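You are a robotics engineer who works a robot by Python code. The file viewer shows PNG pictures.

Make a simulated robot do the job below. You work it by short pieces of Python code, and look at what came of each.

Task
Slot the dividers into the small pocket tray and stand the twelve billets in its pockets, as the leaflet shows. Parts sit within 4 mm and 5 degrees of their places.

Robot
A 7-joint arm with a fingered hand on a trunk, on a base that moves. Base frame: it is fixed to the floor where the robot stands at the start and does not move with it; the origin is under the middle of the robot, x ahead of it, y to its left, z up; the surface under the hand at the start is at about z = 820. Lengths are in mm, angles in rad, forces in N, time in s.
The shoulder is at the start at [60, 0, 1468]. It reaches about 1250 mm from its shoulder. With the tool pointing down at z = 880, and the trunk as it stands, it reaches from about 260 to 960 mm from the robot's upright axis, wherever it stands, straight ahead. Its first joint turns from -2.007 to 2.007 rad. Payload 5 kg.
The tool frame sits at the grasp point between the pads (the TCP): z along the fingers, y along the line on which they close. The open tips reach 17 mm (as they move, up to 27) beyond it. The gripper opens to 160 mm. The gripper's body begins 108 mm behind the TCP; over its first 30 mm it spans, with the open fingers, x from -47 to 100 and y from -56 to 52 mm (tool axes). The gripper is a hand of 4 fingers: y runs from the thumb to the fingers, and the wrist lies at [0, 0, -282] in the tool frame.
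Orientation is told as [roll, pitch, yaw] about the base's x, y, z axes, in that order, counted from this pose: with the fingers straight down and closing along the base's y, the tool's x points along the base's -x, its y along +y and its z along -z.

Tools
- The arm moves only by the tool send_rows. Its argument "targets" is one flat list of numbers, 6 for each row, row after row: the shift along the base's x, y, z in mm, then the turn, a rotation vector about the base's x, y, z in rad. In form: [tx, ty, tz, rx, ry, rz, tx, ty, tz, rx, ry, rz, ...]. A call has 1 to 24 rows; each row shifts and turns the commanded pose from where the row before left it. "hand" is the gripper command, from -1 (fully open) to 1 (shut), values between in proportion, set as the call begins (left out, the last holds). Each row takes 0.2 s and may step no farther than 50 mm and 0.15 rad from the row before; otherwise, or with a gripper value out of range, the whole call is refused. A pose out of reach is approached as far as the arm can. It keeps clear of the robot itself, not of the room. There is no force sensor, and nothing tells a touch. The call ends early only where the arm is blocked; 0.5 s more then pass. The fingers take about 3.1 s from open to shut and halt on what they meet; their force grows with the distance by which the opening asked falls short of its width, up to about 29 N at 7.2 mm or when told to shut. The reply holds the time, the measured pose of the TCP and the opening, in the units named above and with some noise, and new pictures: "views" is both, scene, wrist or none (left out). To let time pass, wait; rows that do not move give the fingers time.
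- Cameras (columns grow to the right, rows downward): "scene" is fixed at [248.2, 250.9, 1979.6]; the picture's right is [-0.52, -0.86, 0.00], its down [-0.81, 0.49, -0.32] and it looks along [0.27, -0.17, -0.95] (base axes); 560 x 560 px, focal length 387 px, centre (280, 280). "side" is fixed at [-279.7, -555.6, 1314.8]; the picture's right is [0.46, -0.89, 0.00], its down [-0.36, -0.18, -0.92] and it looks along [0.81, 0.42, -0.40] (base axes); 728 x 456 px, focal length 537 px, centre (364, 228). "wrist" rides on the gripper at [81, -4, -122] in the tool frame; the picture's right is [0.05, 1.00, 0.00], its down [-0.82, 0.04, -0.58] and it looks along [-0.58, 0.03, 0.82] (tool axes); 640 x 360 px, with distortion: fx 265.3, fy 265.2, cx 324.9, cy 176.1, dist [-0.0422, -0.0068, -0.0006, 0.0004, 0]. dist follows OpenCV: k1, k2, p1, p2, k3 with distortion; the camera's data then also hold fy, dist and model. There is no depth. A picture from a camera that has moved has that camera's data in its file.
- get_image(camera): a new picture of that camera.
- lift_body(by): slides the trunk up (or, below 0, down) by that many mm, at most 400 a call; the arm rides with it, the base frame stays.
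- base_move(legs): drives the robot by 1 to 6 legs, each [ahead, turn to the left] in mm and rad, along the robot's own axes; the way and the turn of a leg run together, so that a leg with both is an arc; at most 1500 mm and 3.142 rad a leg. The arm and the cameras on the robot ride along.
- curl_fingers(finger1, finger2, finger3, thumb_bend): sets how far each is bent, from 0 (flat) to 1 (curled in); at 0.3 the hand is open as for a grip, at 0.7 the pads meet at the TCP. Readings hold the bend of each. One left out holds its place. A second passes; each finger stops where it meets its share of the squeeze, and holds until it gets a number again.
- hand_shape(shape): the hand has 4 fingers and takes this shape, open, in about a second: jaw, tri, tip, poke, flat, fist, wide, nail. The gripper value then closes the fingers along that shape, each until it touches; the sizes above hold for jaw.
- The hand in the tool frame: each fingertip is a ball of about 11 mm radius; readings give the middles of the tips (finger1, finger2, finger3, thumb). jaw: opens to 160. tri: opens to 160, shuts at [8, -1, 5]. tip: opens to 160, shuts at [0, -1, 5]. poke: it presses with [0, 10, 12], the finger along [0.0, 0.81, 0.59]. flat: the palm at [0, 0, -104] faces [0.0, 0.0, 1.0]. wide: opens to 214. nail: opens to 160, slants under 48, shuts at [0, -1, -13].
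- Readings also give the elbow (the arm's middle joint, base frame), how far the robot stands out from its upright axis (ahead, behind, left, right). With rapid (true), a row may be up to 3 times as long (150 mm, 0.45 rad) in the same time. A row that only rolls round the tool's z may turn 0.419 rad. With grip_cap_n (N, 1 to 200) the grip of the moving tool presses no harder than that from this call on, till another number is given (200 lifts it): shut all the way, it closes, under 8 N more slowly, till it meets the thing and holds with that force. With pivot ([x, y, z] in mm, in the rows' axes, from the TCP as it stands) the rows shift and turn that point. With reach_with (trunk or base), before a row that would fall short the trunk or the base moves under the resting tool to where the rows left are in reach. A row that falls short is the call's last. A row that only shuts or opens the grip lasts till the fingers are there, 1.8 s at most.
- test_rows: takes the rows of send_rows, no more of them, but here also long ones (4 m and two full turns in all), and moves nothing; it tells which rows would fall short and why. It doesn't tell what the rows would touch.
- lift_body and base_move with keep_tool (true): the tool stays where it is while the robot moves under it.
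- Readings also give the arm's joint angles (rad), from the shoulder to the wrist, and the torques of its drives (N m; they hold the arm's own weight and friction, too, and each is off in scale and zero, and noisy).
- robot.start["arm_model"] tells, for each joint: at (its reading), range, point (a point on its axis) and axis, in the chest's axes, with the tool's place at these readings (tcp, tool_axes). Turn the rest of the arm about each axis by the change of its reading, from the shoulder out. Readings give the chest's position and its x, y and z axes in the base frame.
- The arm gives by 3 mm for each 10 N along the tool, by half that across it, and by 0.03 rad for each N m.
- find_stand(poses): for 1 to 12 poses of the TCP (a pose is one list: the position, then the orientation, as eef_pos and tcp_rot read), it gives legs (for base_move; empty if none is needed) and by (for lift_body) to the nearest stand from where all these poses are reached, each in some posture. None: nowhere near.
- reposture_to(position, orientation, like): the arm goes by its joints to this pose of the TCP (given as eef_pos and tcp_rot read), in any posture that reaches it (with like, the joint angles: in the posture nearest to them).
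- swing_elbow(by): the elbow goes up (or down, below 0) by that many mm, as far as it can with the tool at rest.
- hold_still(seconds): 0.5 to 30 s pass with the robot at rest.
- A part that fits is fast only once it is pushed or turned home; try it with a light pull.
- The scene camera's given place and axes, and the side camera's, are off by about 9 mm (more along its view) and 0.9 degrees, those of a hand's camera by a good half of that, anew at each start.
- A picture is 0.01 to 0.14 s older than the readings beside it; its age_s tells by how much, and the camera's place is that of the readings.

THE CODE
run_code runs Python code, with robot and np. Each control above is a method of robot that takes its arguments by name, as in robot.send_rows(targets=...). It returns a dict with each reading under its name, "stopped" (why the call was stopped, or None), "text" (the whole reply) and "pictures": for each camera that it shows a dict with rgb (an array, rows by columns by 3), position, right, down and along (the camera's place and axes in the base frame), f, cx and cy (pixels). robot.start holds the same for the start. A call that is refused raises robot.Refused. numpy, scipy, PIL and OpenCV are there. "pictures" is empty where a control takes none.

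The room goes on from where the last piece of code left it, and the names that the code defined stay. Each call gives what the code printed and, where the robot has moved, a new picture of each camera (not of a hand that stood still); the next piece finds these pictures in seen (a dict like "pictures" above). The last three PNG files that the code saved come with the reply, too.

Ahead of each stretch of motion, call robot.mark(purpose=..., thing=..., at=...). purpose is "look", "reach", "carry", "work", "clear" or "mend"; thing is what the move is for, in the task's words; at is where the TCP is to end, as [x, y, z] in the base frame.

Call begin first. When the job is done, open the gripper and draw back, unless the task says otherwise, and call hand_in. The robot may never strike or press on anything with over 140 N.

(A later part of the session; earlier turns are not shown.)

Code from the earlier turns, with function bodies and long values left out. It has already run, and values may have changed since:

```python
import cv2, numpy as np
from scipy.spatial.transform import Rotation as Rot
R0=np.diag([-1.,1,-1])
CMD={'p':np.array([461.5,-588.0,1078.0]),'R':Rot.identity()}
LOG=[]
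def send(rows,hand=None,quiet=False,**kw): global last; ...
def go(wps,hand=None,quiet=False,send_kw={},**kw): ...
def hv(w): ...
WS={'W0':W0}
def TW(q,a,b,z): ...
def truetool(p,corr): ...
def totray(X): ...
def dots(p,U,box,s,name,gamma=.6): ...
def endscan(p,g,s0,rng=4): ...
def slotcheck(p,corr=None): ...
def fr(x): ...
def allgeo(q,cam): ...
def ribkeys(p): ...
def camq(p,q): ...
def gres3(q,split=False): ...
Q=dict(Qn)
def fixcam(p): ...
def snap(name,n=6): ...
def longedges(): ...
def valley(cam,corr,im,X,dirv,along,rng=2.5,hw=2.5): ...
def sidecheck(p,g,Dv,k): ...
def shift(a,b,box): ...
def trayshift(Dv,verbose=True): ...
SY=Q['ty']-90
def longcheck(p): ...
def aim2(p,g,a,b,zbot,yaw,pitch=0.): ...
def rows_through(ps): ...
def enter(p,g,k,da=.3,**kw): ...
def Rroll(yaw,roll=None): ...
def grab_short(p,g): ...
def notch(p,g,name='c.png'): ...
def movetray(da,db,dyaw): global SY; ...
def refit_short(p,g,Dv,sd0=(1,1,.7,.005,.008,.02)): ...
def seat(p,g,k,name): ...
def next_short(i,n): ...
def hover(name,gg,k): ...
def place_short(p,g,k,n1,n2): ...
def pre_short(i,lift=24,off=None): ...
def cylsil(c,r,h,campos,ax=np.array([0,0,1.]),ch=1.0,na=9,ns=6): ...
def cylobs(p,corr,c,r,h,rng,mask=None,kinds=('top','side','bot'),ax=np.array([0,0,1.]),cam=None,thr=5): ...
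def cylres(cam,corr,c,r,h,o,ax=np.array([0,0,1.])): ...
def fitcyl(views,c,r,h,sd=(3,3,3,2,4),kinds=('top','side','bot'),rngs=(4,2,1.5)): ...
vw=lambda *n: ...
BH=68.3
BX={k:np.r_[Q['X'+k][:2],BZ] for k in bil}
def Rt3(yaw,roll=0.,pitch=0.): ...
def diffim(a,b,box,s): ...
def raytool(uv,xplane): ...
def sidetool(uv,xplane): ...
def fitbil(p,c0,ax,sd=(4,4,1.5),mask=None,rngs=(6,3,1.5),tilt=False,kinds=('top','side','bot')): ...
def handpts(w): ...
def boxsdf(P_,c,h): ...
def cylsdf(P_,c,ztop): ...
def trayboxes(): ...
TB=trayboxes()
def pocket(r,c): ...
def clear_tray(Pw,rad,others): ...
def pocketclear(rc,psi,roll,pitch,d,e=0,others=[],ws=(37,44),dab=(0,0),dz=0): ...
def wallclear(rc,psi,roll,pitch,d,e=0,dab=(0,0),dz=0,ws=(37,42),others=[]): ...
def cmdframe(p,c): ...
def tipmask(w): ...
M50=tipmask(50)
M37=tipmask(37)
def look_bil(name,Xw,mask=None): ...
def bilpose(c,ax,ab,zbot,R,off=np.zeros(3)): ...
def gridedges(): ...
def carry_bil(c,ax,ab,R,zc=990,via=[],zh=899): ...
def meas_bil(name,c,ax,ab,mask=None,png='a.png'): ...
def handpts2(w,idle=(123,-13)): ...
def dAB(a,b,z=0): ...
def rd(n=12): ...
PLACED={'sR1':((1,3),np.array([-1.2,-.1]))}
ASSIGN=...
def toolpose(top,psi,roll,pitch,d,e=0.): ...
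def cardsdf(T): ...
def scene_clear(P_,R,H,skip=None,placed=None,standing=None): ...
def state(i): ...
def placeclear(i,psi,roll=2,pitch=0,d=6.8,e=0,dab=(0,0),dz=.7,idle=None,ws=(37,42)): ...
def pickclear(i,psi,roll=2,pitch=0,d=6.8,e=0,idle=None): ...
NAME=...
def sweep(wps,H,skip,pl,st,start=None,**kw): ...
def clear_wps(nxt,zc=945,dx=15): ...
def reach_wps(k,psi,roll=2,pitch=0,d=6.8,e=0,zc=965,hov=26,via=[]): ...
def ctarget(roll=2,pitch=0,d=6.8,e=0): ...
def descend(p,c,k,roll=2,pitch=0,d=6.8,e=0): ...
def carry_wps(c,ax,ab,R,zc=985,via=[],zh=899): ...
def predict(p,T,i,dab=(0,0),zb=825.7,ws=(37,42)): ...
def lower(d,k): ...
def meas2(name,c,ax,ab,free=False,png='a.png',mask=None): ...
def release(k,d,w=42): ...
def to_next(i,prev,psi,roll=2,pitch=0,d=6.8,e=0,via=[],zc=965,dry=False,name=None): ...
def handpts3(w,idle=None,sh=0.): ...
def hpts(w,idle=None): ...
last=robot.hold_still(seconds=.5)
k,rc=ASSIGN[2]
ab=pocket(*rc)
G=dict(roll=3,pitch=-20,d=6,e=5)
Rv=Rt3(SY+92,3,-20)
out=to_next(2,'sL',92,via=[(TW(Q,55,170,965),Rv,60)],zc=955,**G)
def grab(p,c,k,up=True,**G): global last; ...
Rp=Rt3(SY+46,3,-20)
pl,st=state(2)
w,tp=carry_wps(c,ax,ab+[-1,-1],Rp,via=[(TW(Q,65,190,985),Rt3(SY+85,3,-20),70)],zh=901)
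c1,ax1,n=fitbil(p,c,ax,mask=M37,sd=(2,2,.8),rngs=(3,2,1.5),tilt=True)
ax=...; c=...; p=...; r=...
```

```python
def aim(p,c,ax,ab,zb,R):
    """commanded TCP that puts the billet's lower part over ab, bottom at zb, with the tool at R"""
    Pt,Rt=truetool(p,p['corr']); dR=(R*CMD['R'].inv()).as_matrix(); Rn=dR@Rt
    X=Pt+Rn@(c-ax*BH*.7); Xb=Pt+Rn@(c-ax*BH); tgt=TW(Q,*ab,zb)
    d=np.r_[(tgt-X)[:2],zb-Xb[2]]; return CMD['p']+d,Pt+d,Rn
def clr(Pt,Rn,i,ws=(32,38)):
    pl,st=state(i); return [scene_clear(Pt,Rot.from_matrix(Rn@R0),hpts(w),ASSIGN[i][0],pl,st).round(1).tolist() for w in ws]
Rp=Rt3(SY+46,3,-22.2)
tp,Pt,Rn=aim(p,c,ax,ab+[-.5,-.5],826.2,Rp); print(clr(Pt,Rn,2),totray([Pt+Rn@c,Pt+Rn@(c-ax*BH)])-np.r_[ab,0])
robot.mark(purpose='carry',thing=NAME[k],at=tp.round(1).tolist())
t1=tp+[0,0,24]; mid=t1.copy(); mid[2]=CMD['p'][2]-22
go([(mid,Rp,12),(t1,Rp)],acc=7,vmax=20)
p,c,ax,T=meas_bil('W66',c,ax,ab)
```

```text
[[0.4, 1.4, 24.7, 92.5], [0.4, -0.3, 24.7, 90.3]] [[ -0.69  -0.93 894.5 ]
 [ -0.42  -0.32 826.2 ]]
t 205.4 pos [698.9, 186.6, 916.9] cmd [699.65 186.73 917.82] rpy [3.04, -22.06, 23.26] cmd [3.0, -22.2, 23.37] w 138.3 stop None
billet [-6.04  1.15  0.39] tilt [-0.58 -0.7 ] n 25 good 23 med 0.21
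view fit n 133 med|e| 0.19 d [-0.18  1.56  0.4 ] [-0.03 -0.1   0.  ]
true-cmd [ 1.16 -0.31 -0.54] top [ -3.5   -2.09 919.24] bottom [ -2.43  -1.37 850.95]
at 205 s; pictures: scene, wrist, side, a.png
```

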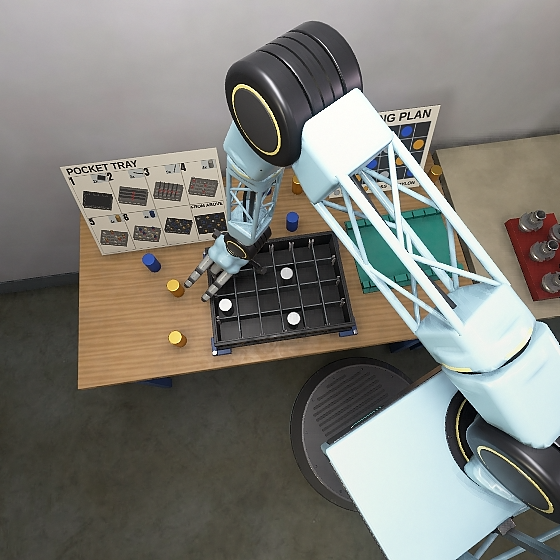

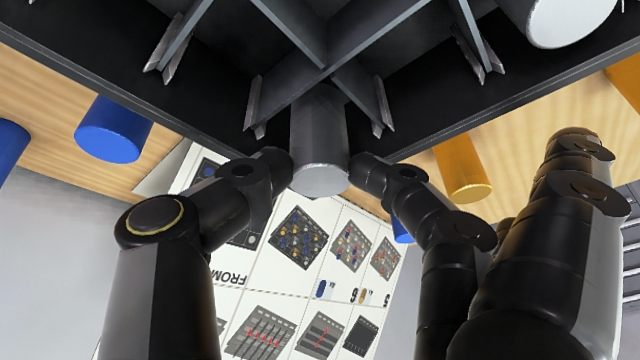

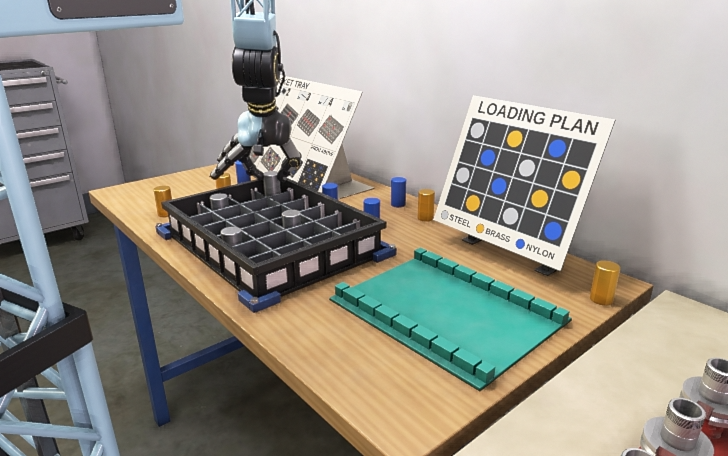

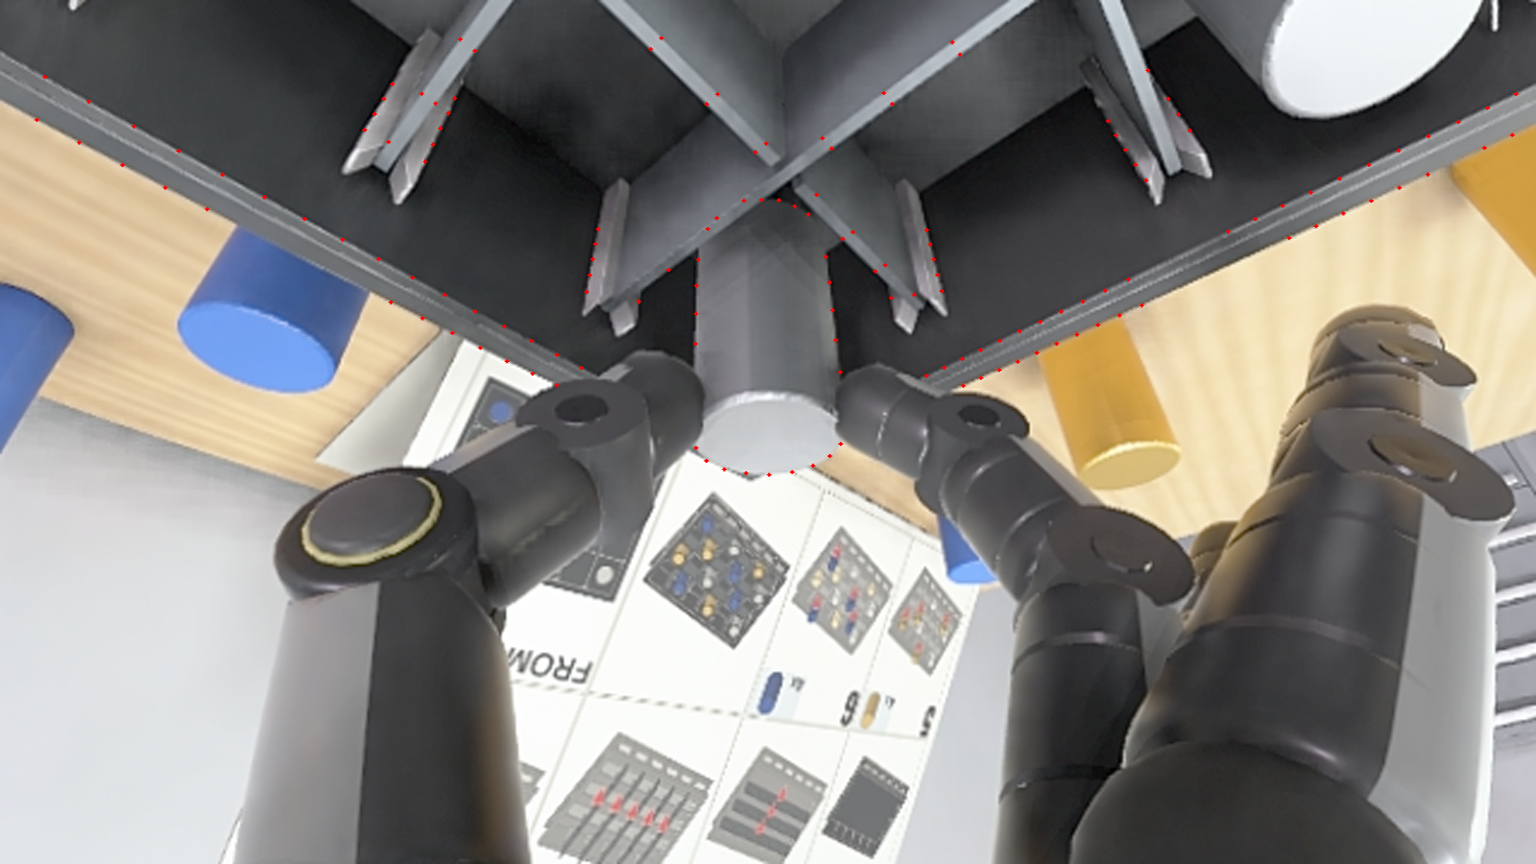

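```python
c65,ax65,_=fitbil(WS['W65'],c,ax,mask=M37,sd=(2,2,1),tilt=True,rngs=(3,2,1.5)); print(shift(WS['W65'],WS['W66'],(292,160,352,200)))
def parts(Pt,Rn,w):
    H=hpts(w); T=totray(H[:,:3]@Rn.T+Pt); D=boxsdf(T[:,None,:],TB[0][None],TB[1][None])-H[:,3:4]; wall=[0,1,10,11]
    g={'idle':(abs(H[:,0])>25)&(H[:,1]>40),'fing':(abs(H[:,0])<15)&(H[:,1]>0),'thumb':(abs(H[:,0])<15)&(H[:,1]<0)}
    return {k_:(round(float(D[m][:,wall].min()),1),round(float(np.delete(D[m],wall,1).min()),1)) for k_,m in g.items()}
for psi,roll,pitch in((46,3,-22.2),(45,3,-22.2),(44,3,-22.2),(45,3,-21),(44,3.5,-21.5),(43,3.5,-21.5)):
    Rp=Rt3(SY+psi,roll,pitch); tp,Pt,Rn=aim(p,c65,ax65,ab+[-.5,-.5],826.2,Rp)
    print(psi,roll,pitch,parts(Pt,Rn,32),parts(Pt,Rn,38),(totray([Pt+Rn@c65,Pt+Rn@(c65-ax65*BH)])-np.r_[ab,0]).round(1).tolist())
```

```text
billet [-6.35  1.45  0.67] tilt [0.55 0.37] n 26 good 26 med 0.16
(array([ 0.2 , -0.51], dtype=float32), 0.8072726755235303)
46 3 -22.2 {'idle': (0.5, 20.4), 'fing': (3.5, 3.6), 'thumb': (4.4, 1.3)} {'idle': (0.5, 20.4), 'fing': (1.9, 1.8), 'thumb': (2.5, -0.4)} [[-0.7, -1.1, 894.5], [-0.4, -0.2, 826.2]]
45 3 -22.2 {'idle': (1.7, 21.6), 'fing': (3.0, 3.4), 'thumb': (5.0, 1.6)} {'idle': (1.7, 21.6), 'fing': (1.3, 1.6), 'thumb': (3.1, -0.3)} [[-0.7, -1.1, 894.5], [-0.4, -0.2, 826.2]]
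44 3 -22.2 {'idle': (2.6, 23.0), 'fing': (2.5, 3.3), 'thumb': (5.5, 1.7)} {'idle': (2.6, 23.0), 'fing': (0.8, 1.5), 'thumb': (3.6, -0.7)} [[-0.7, -1.1, 894.5], [-0.4, -0.2, 826.2]]
45 3 -21 {'idle': (3.0, 22.6), 'fing': (2.3, 3.4), 'thumb': (4.3, 1.3)} {'idle': (3.0, 22.6), 'fing': (0.7, 1.6), 'thumb': (2.3, -0.4)} [[-0.0, -0.4, 894.5], [-0.7, -0.5, 826.2]]
44 3.5 -21.5 {'idle': (3.8, 23.7), 'fing': (2.6, 3.7), 'thumb': (4.6, 1.3)} {'idle': (3.8, 23.7), 'fing': (0.9, 1.9), 'thumb': (2.7, -0.5)} [[-0.6, -0.4, 894.5], [-0.5, -0.5, 826.2]]
43 3.5 -21.5 {'idle': (4.8, 25.1), 'fing': (2.1, 3.6), 'thumb': (5.2, 1.5)} {'idle': (4.8, 25.1), 'fing': (0.4, 1.8), 'thumb': (3.3, -0.9)} [[-0.6, -0.4, 894.5], [-0.5, -0.5, 826.2]]
at 205 s; pictures: none, as the robot has not moved
```

```python
Rp=Rt3(SY+45,3.5,-21.5); tp,Pt,Rn=aim(p,c65,ax65,ab+[-.6,-.3],826.1,Rp); print(parts(Pt,Rn,32),parts(Pt,Rn,38),tp-CMD['p'])
robot.mark(purpose='carry',thing=NAME[k],at=tp.round(1).tolist())
mid=tp.copy(); mid[2]=CMD['p'][2]-6
go([(mid,Rp,4),(tp,Rp)],acc=4,vmax=8)
p,c,ax,T=meas2('W67',c65,ax65,ab); Pt,Rt=truetool(p,p['corr']); print(parts(Pt,Rt,32),parts(Pt,Rt,38))
```

```text
{'idle': (2.6, 22.2), 'fing': (3.1, 3.9), 'thumb': (3.9, 0.8)} {'idle': (2.6, 22.2), 'fing': (1.5, 2.0), 'thumb': (1.9, -0.9)} [  2.52   1.52 -24.65]
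t 206.7 pos [702.4, 188.8, 894.7] cmd [702.17 188.24 893.18] rpy [3.44, -21.49, 22.57] cmd [3.5, -21.5, 22.37] w 138.3 stop None
billet [-6.37  1.5   0.62] tilt [-0.  0.] n 16 good 14 med 0.12
view fit n 130 med|e| 0.24 d [-0.62  0.87  0.41] [-0.05 -0.06  0.17]
true-cmd [1.1  0.23 0.55] top [ -0.15  -0.55 895.57] bottom [  0.05  -0.38 827.27]
{'idle': (2.8, 22.7), 'fing': (3.2, 4.3), 'thumb': (4.3, 1.8)} {'idle': (2.8, 22.7), 'fing': (1.5, 2.6), 'thumb': (2.3, 0.1)}
at 207 s; pictures: scene, wrist, side, a.png
```

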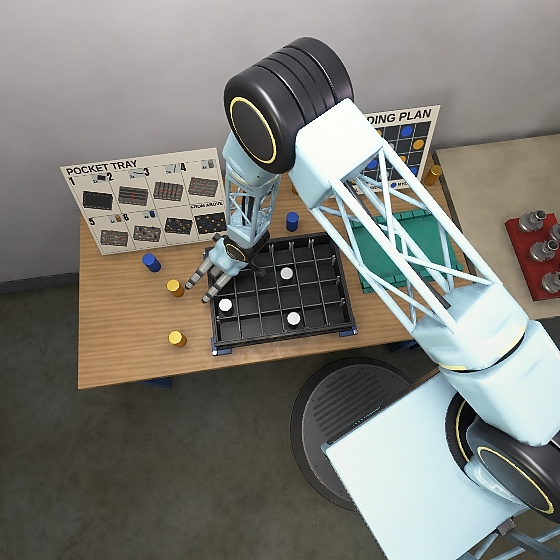

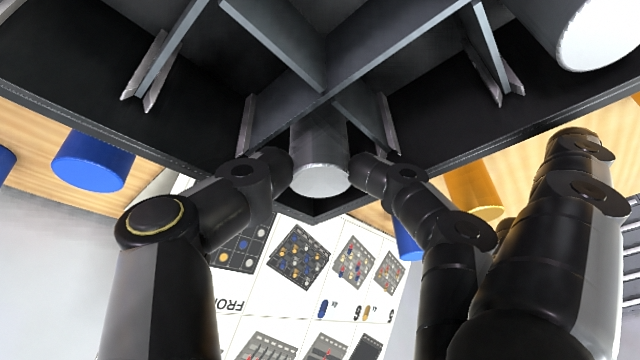

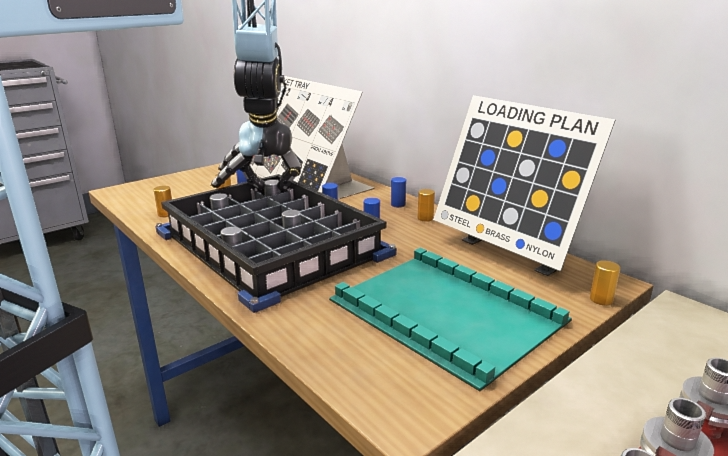

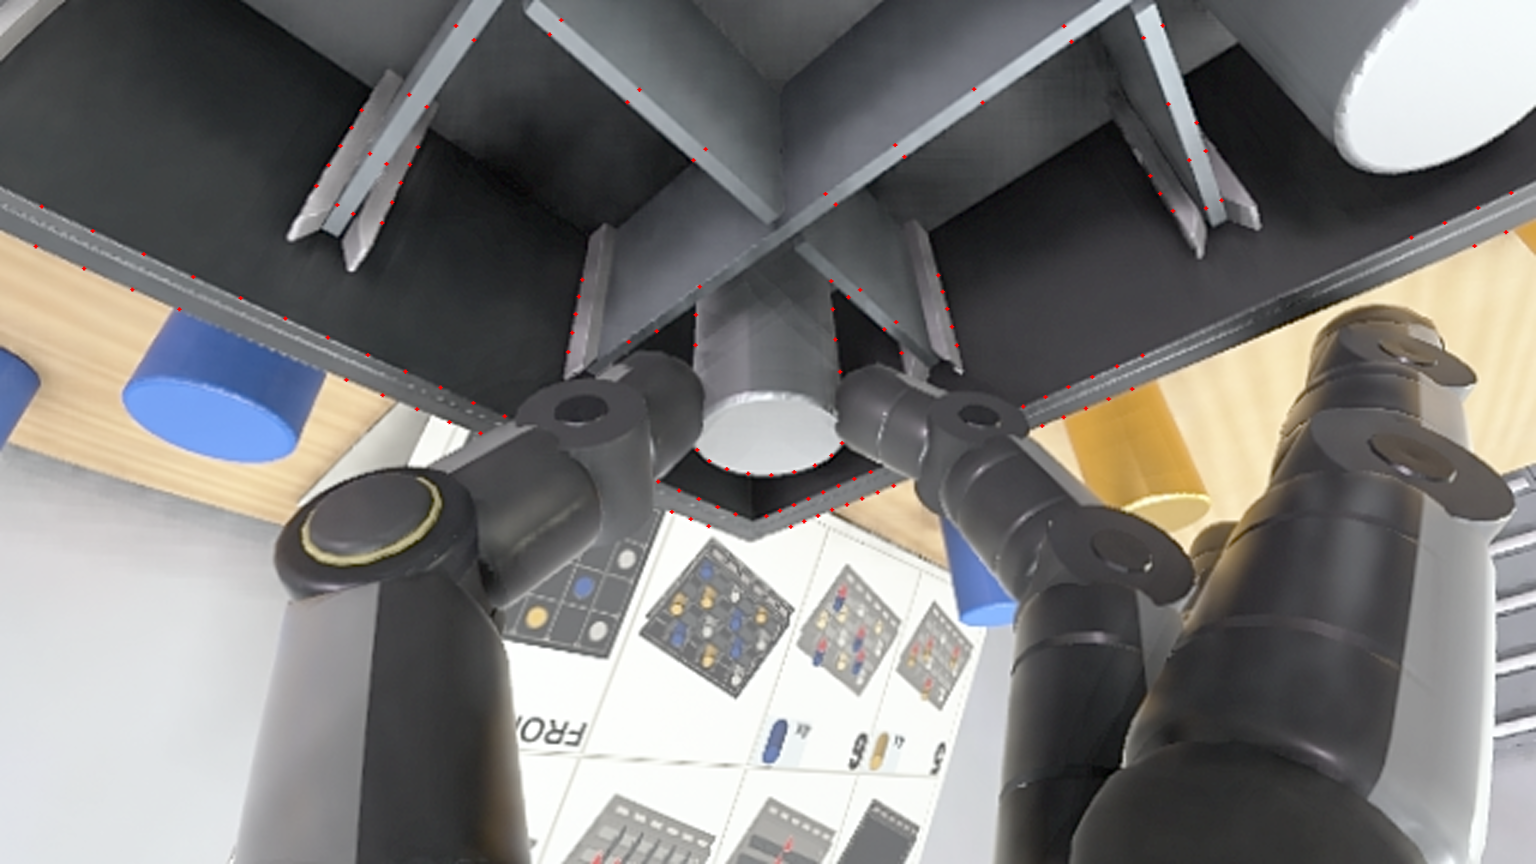

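```python
def setdown(k,d,w=41):
    robot.mark(purpose='clear',thing=NAME[k],at=(CMD['p']+d).round(1).tolist())
    r=send([np.r_[d,0,0,0]],hand=hv(w)); print(r['shape'],r['fingertips'],r['bend']); return r
setdown(k,np.array([0,0,-1.1]),39)
p,c,ax,T=meas2('W68',c65+[0.3,0,.8],ax65,ab,free=True)
```

```text
t 208.1 pos [702.2, 190.7, 892.8] cmd [702.17 188.24 892.08] rpy [3.44, -21.66, 22.69] cmd [3.5, -21.5, 22.37] w 38.4 stop None
tip [[29.2, 123.6, -13.7], [-0.4, 30.0, 5.4], [-29.7, 123.5, -13.1], [0.4, -28.4, 2.6]] [0.02, 0.6, 0.03, 0.61]
billet [-6.7   1.56  1.16] tilt [-0. -0.] n 16 good 15 med 0.08
view fit n 124 med|e| 0.25 d [-0.11  0.42  1.15] [ 0.04 -0.16  0.06]
on floor [  0.57  -0.56 893.33]
true-cmd [ 0.83  0.57 -0.14] top [  0.48  -0.64 893.41] bottom [  0.41  -0.64 825.11]
at 208 s; pictures: scene, wrist, side, a.png
```

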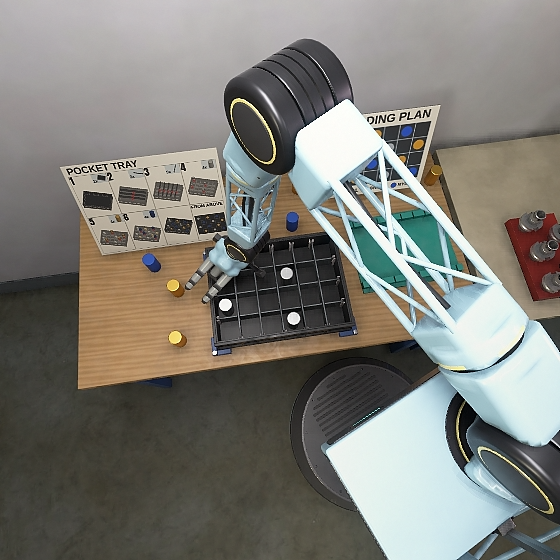

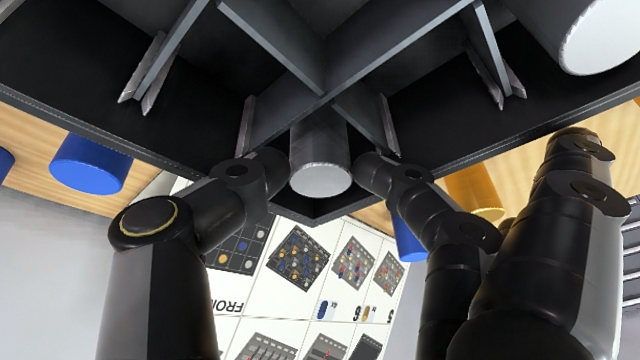

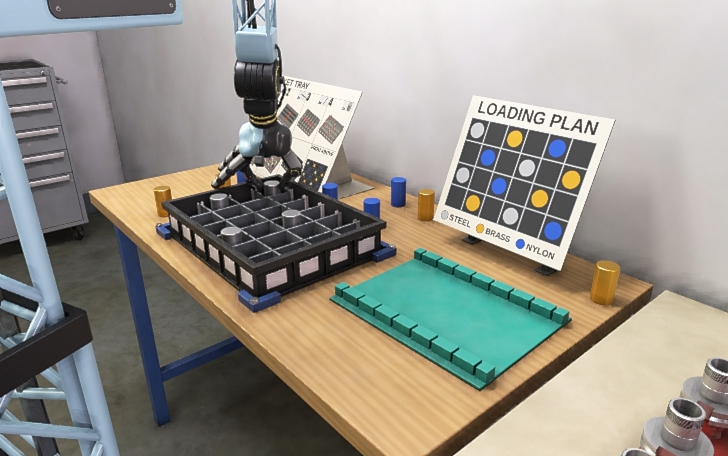

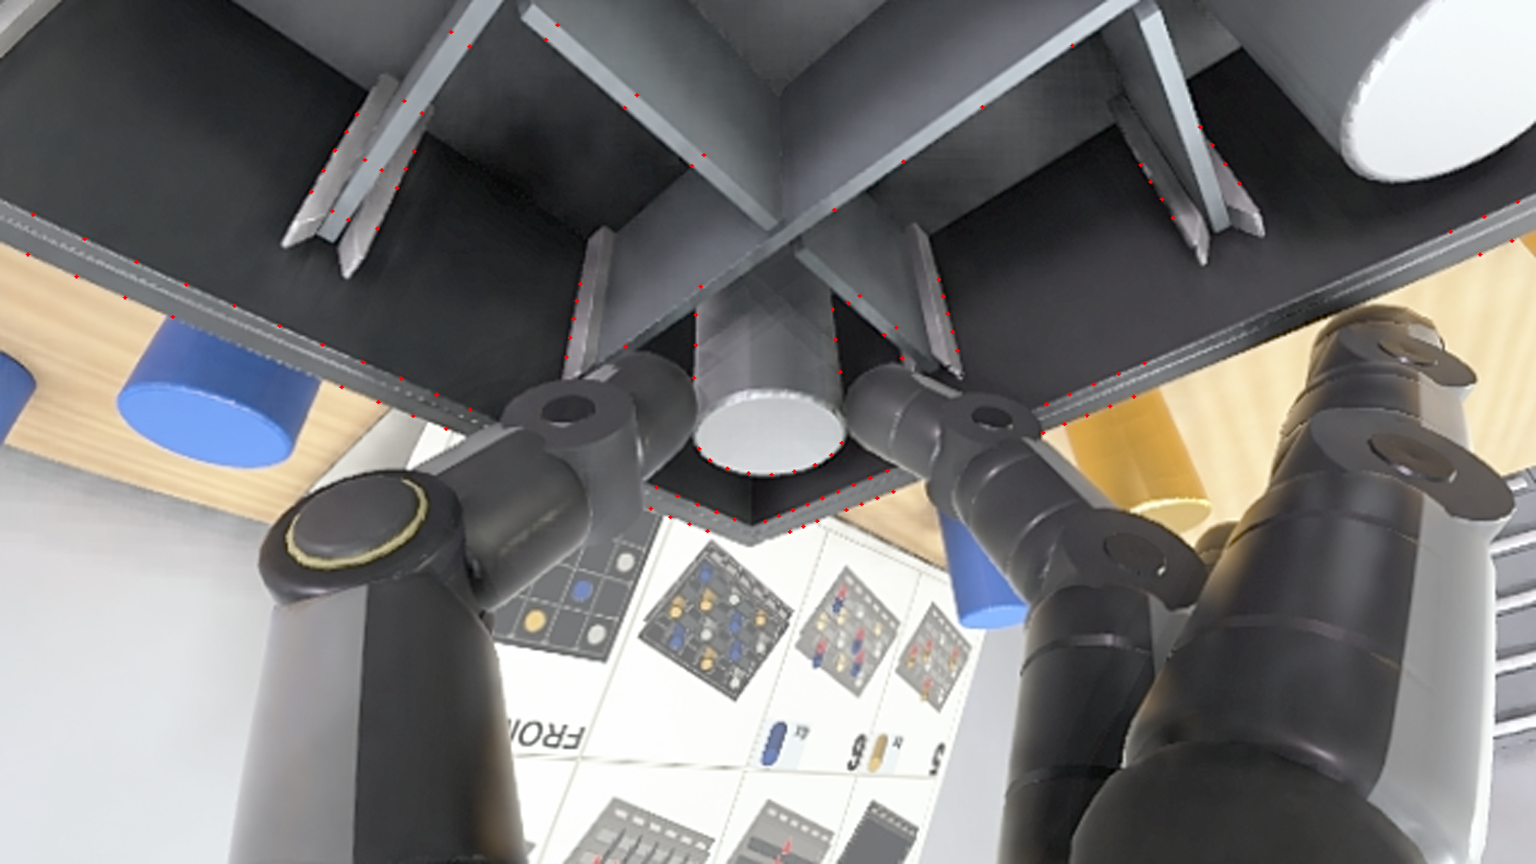

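```python
PLACED['sB']=((0,0),np.array([.5,-.6]))
_cw=clear_wps
def clear_wps(nxt,zc=945,dx=15):
    tz=-(CMD['R'].as_matrix()@R0)[:,2]; h=(CMD['R'].as_matrix()@R0)[:,0]; lean=h*(tz@np.r_[h[:2],0]); lean[2]=0
    p1=CMD['p']+lean*10+[0,0,14]; up=p1.copy(); up[2]=zc; v=nxt-up; v[2]=0; v*=dx/np.linalg.norm(v)
    return [(p1,CMD['R'],6),(up-[0,0,8],CMD['R'],12),(up+v,CMD['R'])]
G=dict(roll=2,pitch=0,d=6,e=0)
i=3;k,rc=ASSIGN[i]; ab=pocket(*rc)
print([np.round(totray(w[0]),1) for w in clear_wps(BX[k])],totray(CMD['p']))
for psi in(0,5,10,15): print(psi,placeclear(i,psi,2,0,6,0,ws=(33,41)).round(1))
out=to_next(i,'sB',20,zc=955,**G)
if out and np.linalg.norm(out[1][:2])<6:
    p,c,ax=grab(*out,k,**G)
```

```text
[array([[147.9,  96.2, 906.1]]), array([[147.9,  96.2, 937. ]]), array([[162.2,  91.8, 945. ]])] [[150.12  98.44 892.08]]
0 [ 4.3 -0.2  9.4 94.5]
5 [ 10.   -0.2   6.  103.9]
10 [ 14.   -0.2   6.  113.3]
15 [ 10.2  -0.2   6.  122.9]
pick [ 44.3  61.3  69.8 144. ] [ 44.3  61.3  68.4 144. ] sweep (array([ 32.8 ,  46.86,  15.  , 117.61]), 8) every row is in reach
fingertips at the last pose, as now bent (base frame): [[691.0, 474.0, 932.0], [716.0, 379.0, 909.0], [751.0, 470.0, 931.0], [714.0, 321.0, 910.0]]
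t 211.9 pos [712.6, 347.3, 914.2] cmd [715.16 349.23 914.18] rpy [2.06, 0.06, -3.04] cmd [2.0, 0.0, -2.63] w 50.9 stop None
[[30.2, 125.2, -15.7], [0.5, 36.1, 5.6], [-30.3, 122.0, -13.2], [0.2, -38.3, 3.5]] [0.02, 0.57, 0.02, 0.57]
model [-1.91  1.98 24.36]
billet [-0.51  0.75 25.18] tilt [0. 0.] n 29 good 27 med 0.23
27 2.0281446173093323
t 213.0 pos [715.5, 348.8, 886.4] cmd [715.71 350.06 888.01] rpy [2.06, 0.06, -3.04] cmd [2.0, 0.0, -2.63] w 50.9 stop None
billet [ 1.78  0.62 -1.79] tilt [0. 0.] n 29 good 26 med 0.25
target [-0.    0.81 -1.  ]
trim [-1.79 -0.14  0.79]
t 215.6 pos [711.9, 349.5, 889.0] cmd [713.92 349.92 888.8 ] rpy [2.06, 0.06, -3.04] cmd [2.0, 0.0, -2.63] w 33.3 stop None
[0.03, 0.63, 0.13, 0.62] [[30.8, 123.8, -12.5], [0.1, 25.6, 6.4], [-29.4, 110.8, -3.0], [0.2, -27.9, 4.3]]
billet [-0.67  0.53 -1.78] tilt [0.71 0.51] n 27 good 25 med 0.22
at 217 s; pictures: scene, wrist, side, a.png
```

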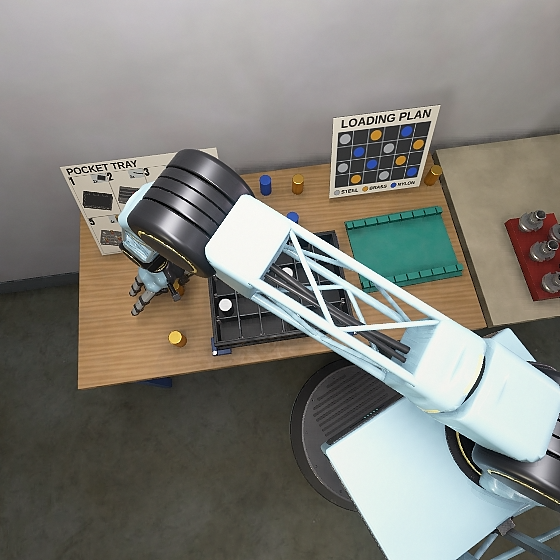

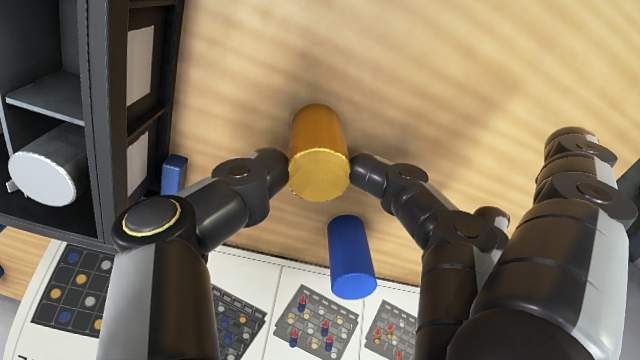

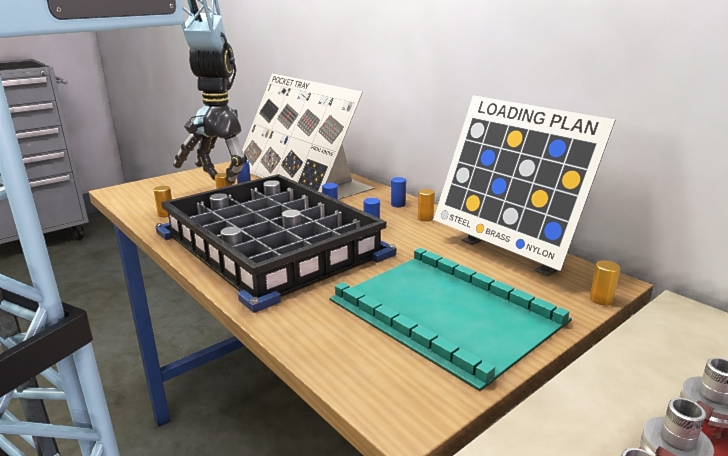

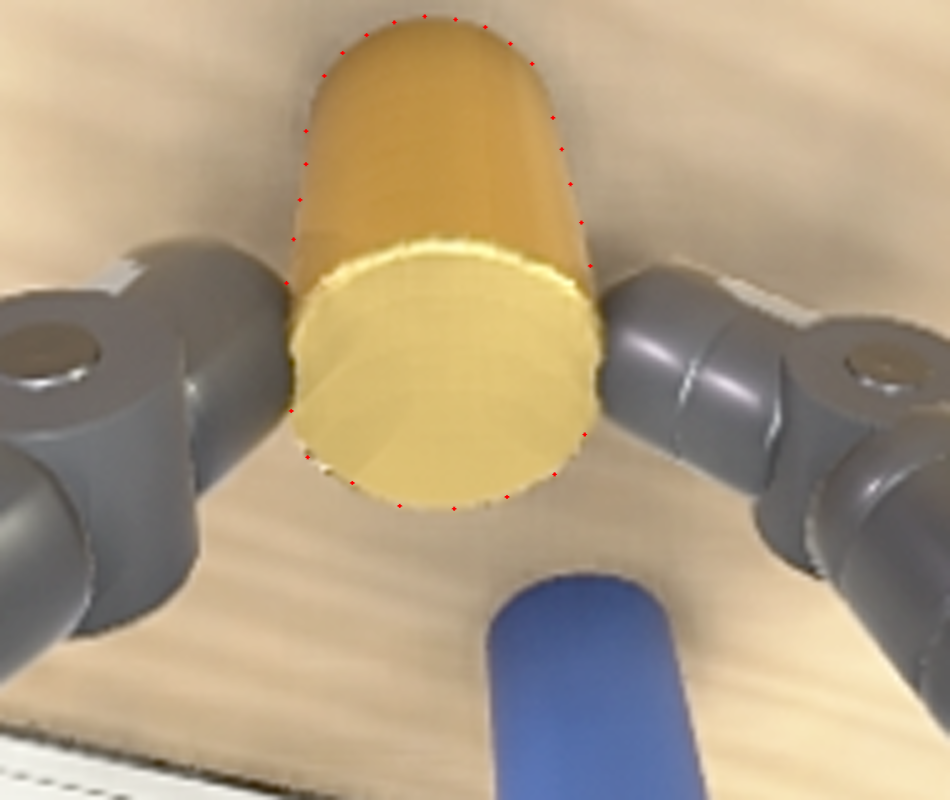

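```python
def carry(i,c,ax,psi,roll=2,pitch=0,via=[],zc=985,zh=899,dab=(0,0)):
    k,rc=ASSIGN[i]; ab=pocket(*rc); pl,st=state(i)
    w,tp=carry_wps(c,ax,ab+dab,Rt3(SY+psi,roll,pitch),via=via,zc=zc,zh=zh); s=sweep(w,hpts(37),k,pl,st); print(s)
    t=robot.test_rows(targets=[float(v) for v in rows_through([x[:2] for x in w]).ravel()])['text']
    if min(s[0])<6 or 'every row is in reach' not in t: print('NOT MOVED',t); return None
    robot.mark(purpose='carry',thing=NAME[k],at=tp.round(1).tolist())
    r=go(w,acc=10,vmax=38); print(r['shape'],r['fingertips'],r['bend'])
    return meas_bil('V'+k,c,ax,ab)
p,c,ax,T=carry(i,c,ax,10)
```

```text
(array([ 51.18,  69.03,  73.35, 149.33]), 12)
t 219.9 pos [660.8, 76.8, 967.9] cmd [659.59  76.11 967.  ] rpy [1.95, -0.11, -12.78] cmd [2.0, 0.0, -12.63] w 139.5 stop None
fingers [[29.9, 123.0, -14.0], [0.1, 25.6, 6.4], [-29.8, 111.9, -4.1], [0.2, -27.9, 4.3]] [0.03, 0.62, 0.11, 0.62]
billet [-0.15  0.59 -2.14] tilt [ 0.25 -0.11] n 27 good 25 med 0.16
view fit n 270 med|e| 0.24 d [1.7  1.8  0.81] [ 0.2  -0.12  0.05]
true-cmd [ 2.2   0.36 -0.39] top [  0.69   1.09 968.77] bottom [ -0.58   0.69 900.49]
at 220 s; pictures: scene, wrist, side, a.png
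```

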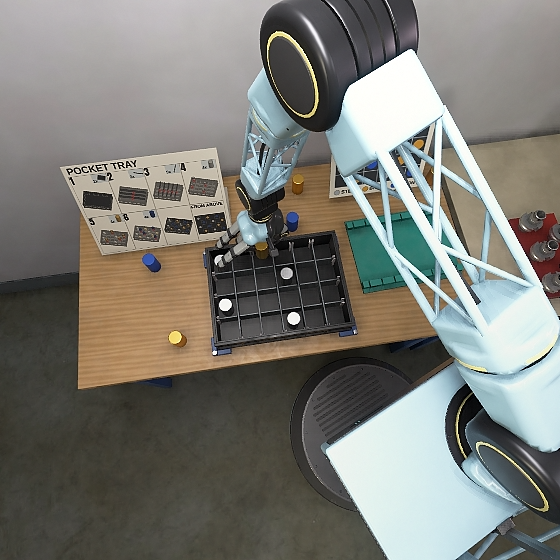

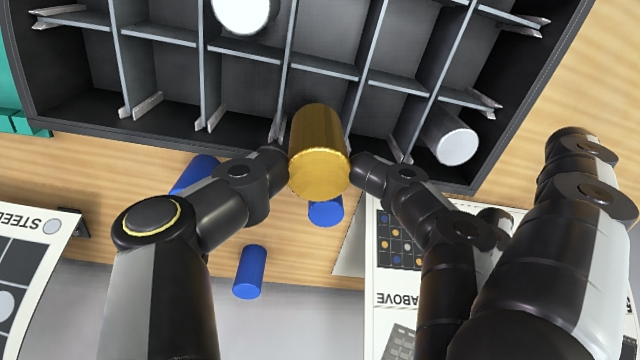

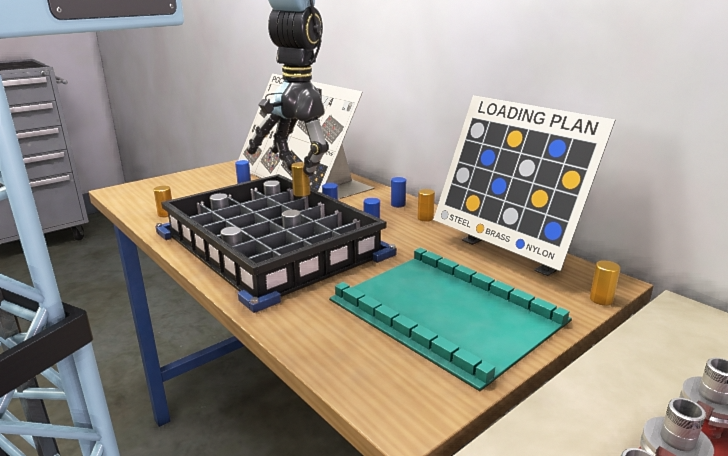

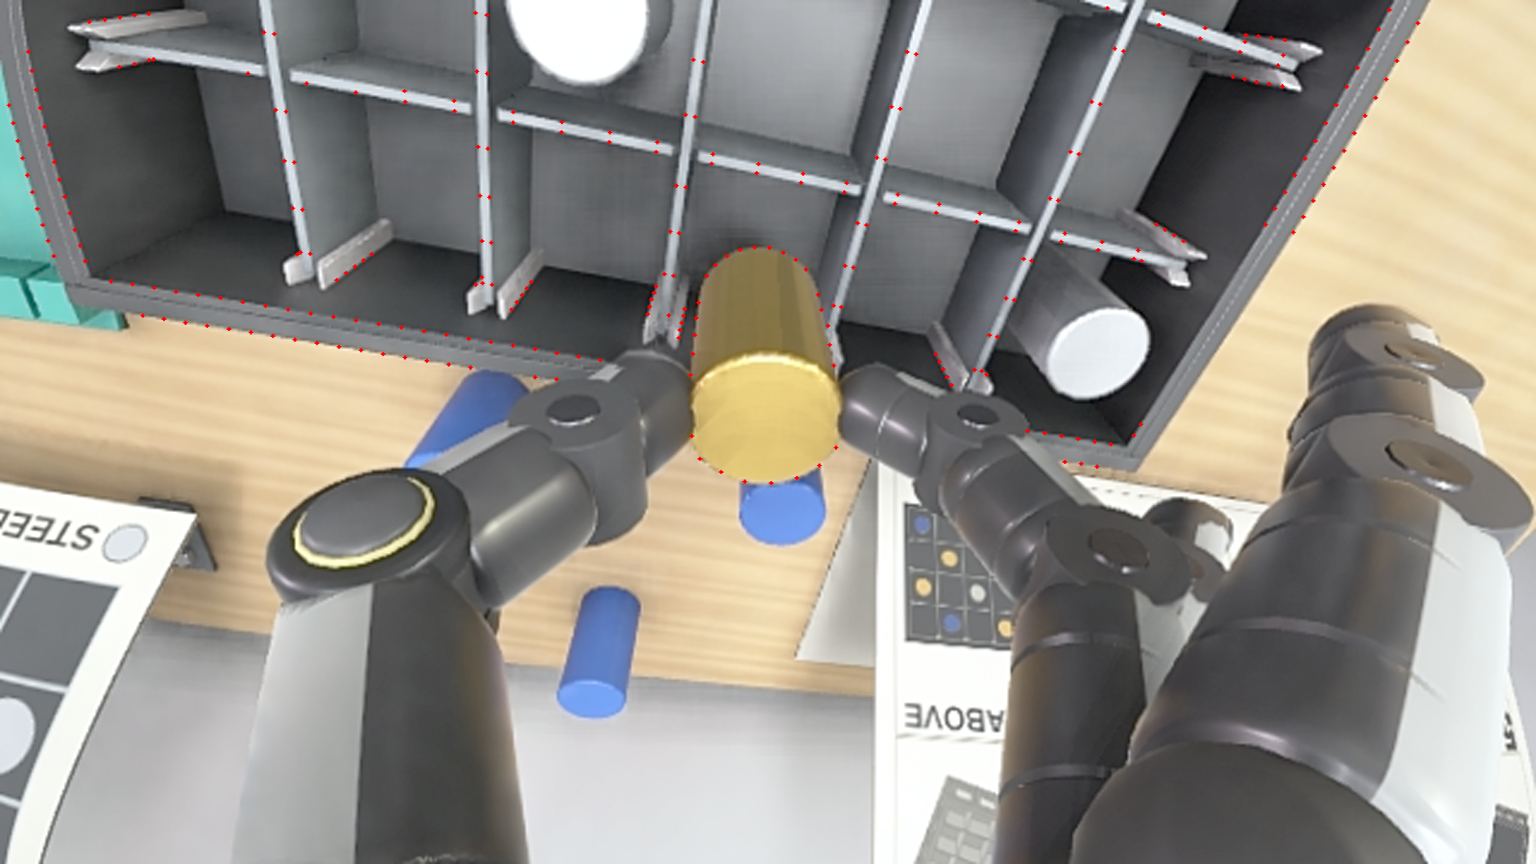

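```python
last=robot.curl_fingers(finger3=0.0); LOG.append((dict(CMD),last)); print(last['bend'],last['fingertips'])
p,c,ax,T=meas_bil('V2'+k,c,ax,ab)
```

```text
[0.02, 0.62, 0.07, 0.62] [[30.0, 123.5, -14.7], [0.1, 25.6, 6.4], [-29.9, 117.5, -7.9], [0.2, -27.9, 4.3]]
billet [ 0.11  0.63 -2.42] tilt [ 0.05 -0.05] n 25 good 24 med 0.14
view fit n 264 med|e| 0.26 d [0.16 0.29 1.11] [ 0.35 -0.15  0.05]
true-cmd [ 1.25  0.16 -0.8 ] top [  0.13   0.03 968.63] bottom [ -1.21  -0.32 900.35]
at 221 s; pictures: scene, wrist, side, a.png
```

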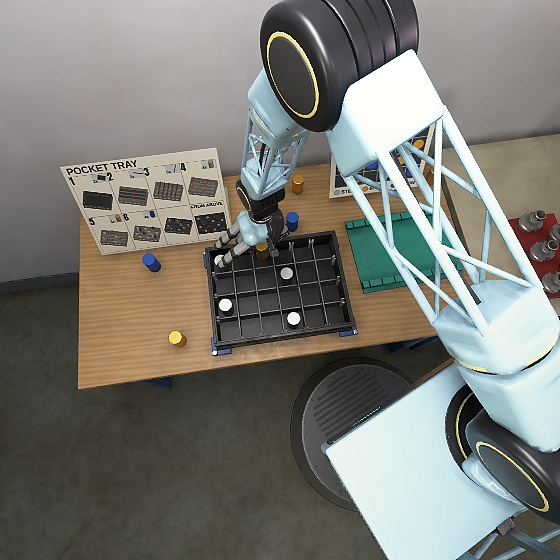

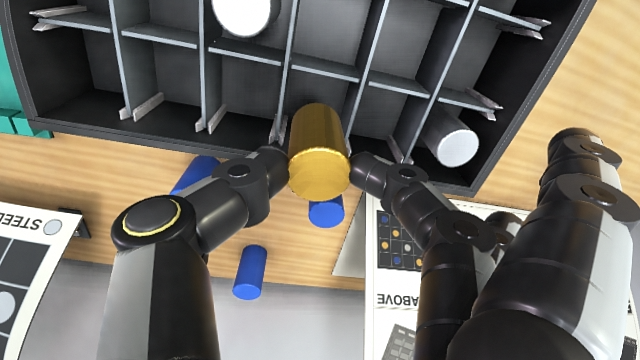

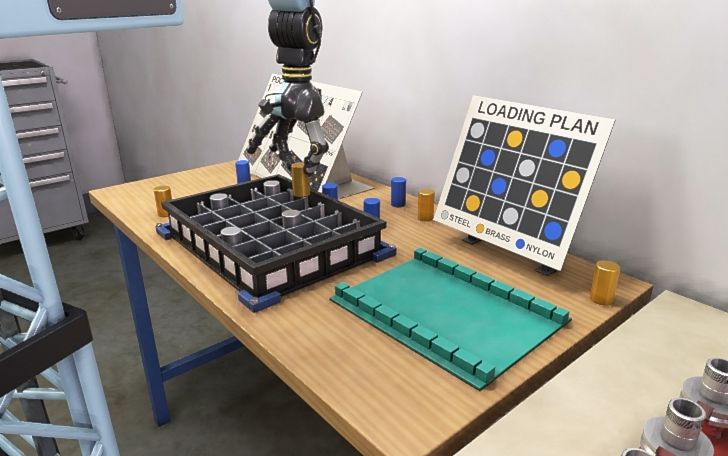

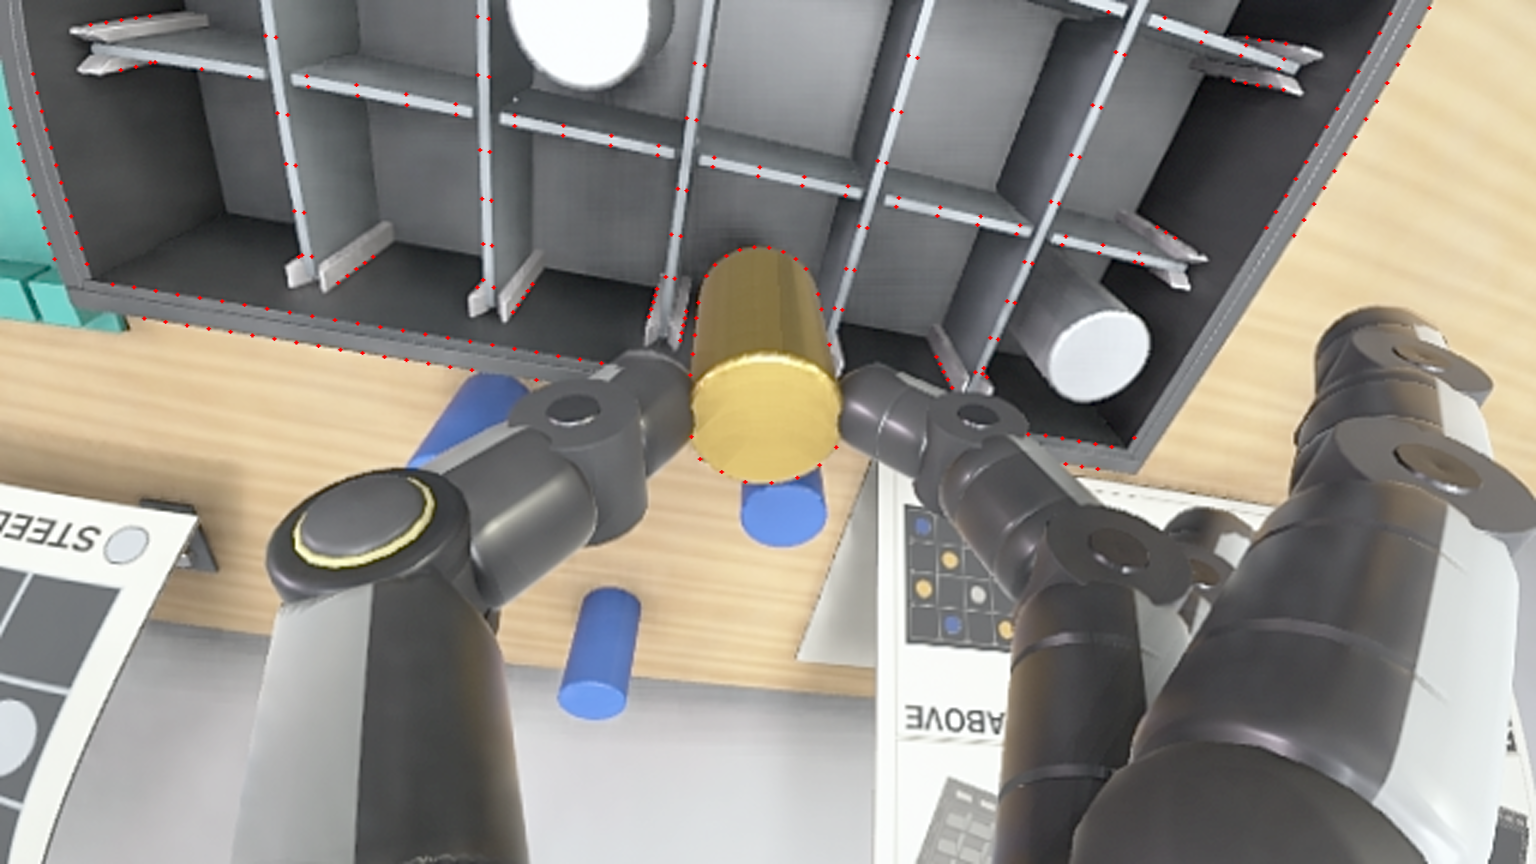

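```python
def hnow(w):
    H=handpts3(w); f=last['fingertips']; S_=[]
    for j in(0,2):
        a=np.array(f[j],float); b=np.array([a[0],42,-112.])
        for t in np.linspace(0,1,24): S_.append(np.r_[a*(1-t)+b*t,11+2*t])
    return np.r_[H,S_]
def clr(Pt,Rn,i,ws=(33,41)):
    pl,st=state(i); return np.array([scene_clear(Pt,Rot.from_matrix(Rn@R0),hnow(w),ASSIGN[i][0],pl,st) for w in ws]).round(1)
for psi in(2,3,4,6,10):
    Rp=Rt3(SY+psi,3.1,0); tp,Pt,Rn=aim(p,c,ax,ab+[0,.4],826.4,Rp); print(psi,clr(Pt,Rn,i).tolist(),(totray([Pt+Rn@c,Pt+Rn@(c-ax*BH)])-np.r_[ab,0]).round(1).tolist())
```

```text
2 [[1.8, -1.6, 5.1, 95.0], [1.8, -0.4, 5.1, 95.0]] [[-0.0, 0.8, 894.7], [0.0, 0.2, 826.4]]
3 [[3.1, -1.6, 4.0, 96.8], [3.1, -0.4, 4.0, 96.8]] [[-0.0, 0.8, 894.7], [0.0, 0.2, 826.4]]
4 [[4.5, -1.6, 3.0, 98.6], [4.5, -0.4, 3.0, 98.6]] [[-0.0, 0.8, 894.7], [0.0, 0.2, 826.4]]
6 [[7.7, -1.6, 2.0, 102.2], [7.7, -0.4, 2.0, 102.2]] [[0.0, 0.8, 894.7], [-0.0, 0.2, 826.4]]
10 [[13.7, -1.6, 2.0, 109.5], [12.9, -0.4, 2.0, 109.5]] [[0.0, 0.8, 894.7], [-0.0, 0.2, 826.4]]
at 221 s; pictures: none, as the robot has not moved
```

```python
def down(i,p,c,ax,Rp,zb=826.2,dab=(0,0),hy=1.1):
    k,rc=ASSIGN[i]; ab=pocket(*rc); tp,Pt,Rn=aim(p,c,ax,ab+dab,zb,Rp); print('clear',clr(Pt,Rn,i).tolist()); tp=tp-[0,0,hy]
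    robot.mark(purpose='carry',thing=NAME[k],at=tp.round(1).tolist())
    mid=tp.copy(); mid[2]=CMD['p'][2]-25
    go([(mid,Rp,15),(tp,Rp)],acc=7,vmax=22)
    o=meas2('D'+k,c,ax,ab); Pt,Rt=truetool(o[0],o[0]['corr']); print('clear now',clr(Pt,Rt,i).tolist()); return o
c0_,ax0_=c,ax
p,c,ax,T=down(i,p,c,ax,Rt3(SY+3.5,2.8,0),zb=827.4,dab=(0,.4))
```

```text
clear [[4.1, -0.4, 3.8, 97.9], [4.1, 0.8, 3.8, 97.9]]
t 223.0 pos [660.7, 76.4, 894.9] cmd [660.28  75.96 892.95] rpy [2.75, -0.11, -19.37] cmd [2.8, 0.0, -19.13] w 140.3 stop None
billet [ 0.15  0.57 -2.52] tilt [0. 0.] n 16 good 16 med 0.15
view fit n 166 med|e| 0.26 d [1.54 0.43 0.3 ] [ 0.25 -0.09  0.11]
true-cmd [ 1.32 -0.54 -0.02] top [ -0.46   1.1  895.47] bottom [ -0.81   0.55 827.18]
clear now [[8.0, -0.7, 8.2, 100.2], [8.0, 0.5, 8.2, 100.2]]
at 223 s; pictures: scene, wrist, side, a.png
```

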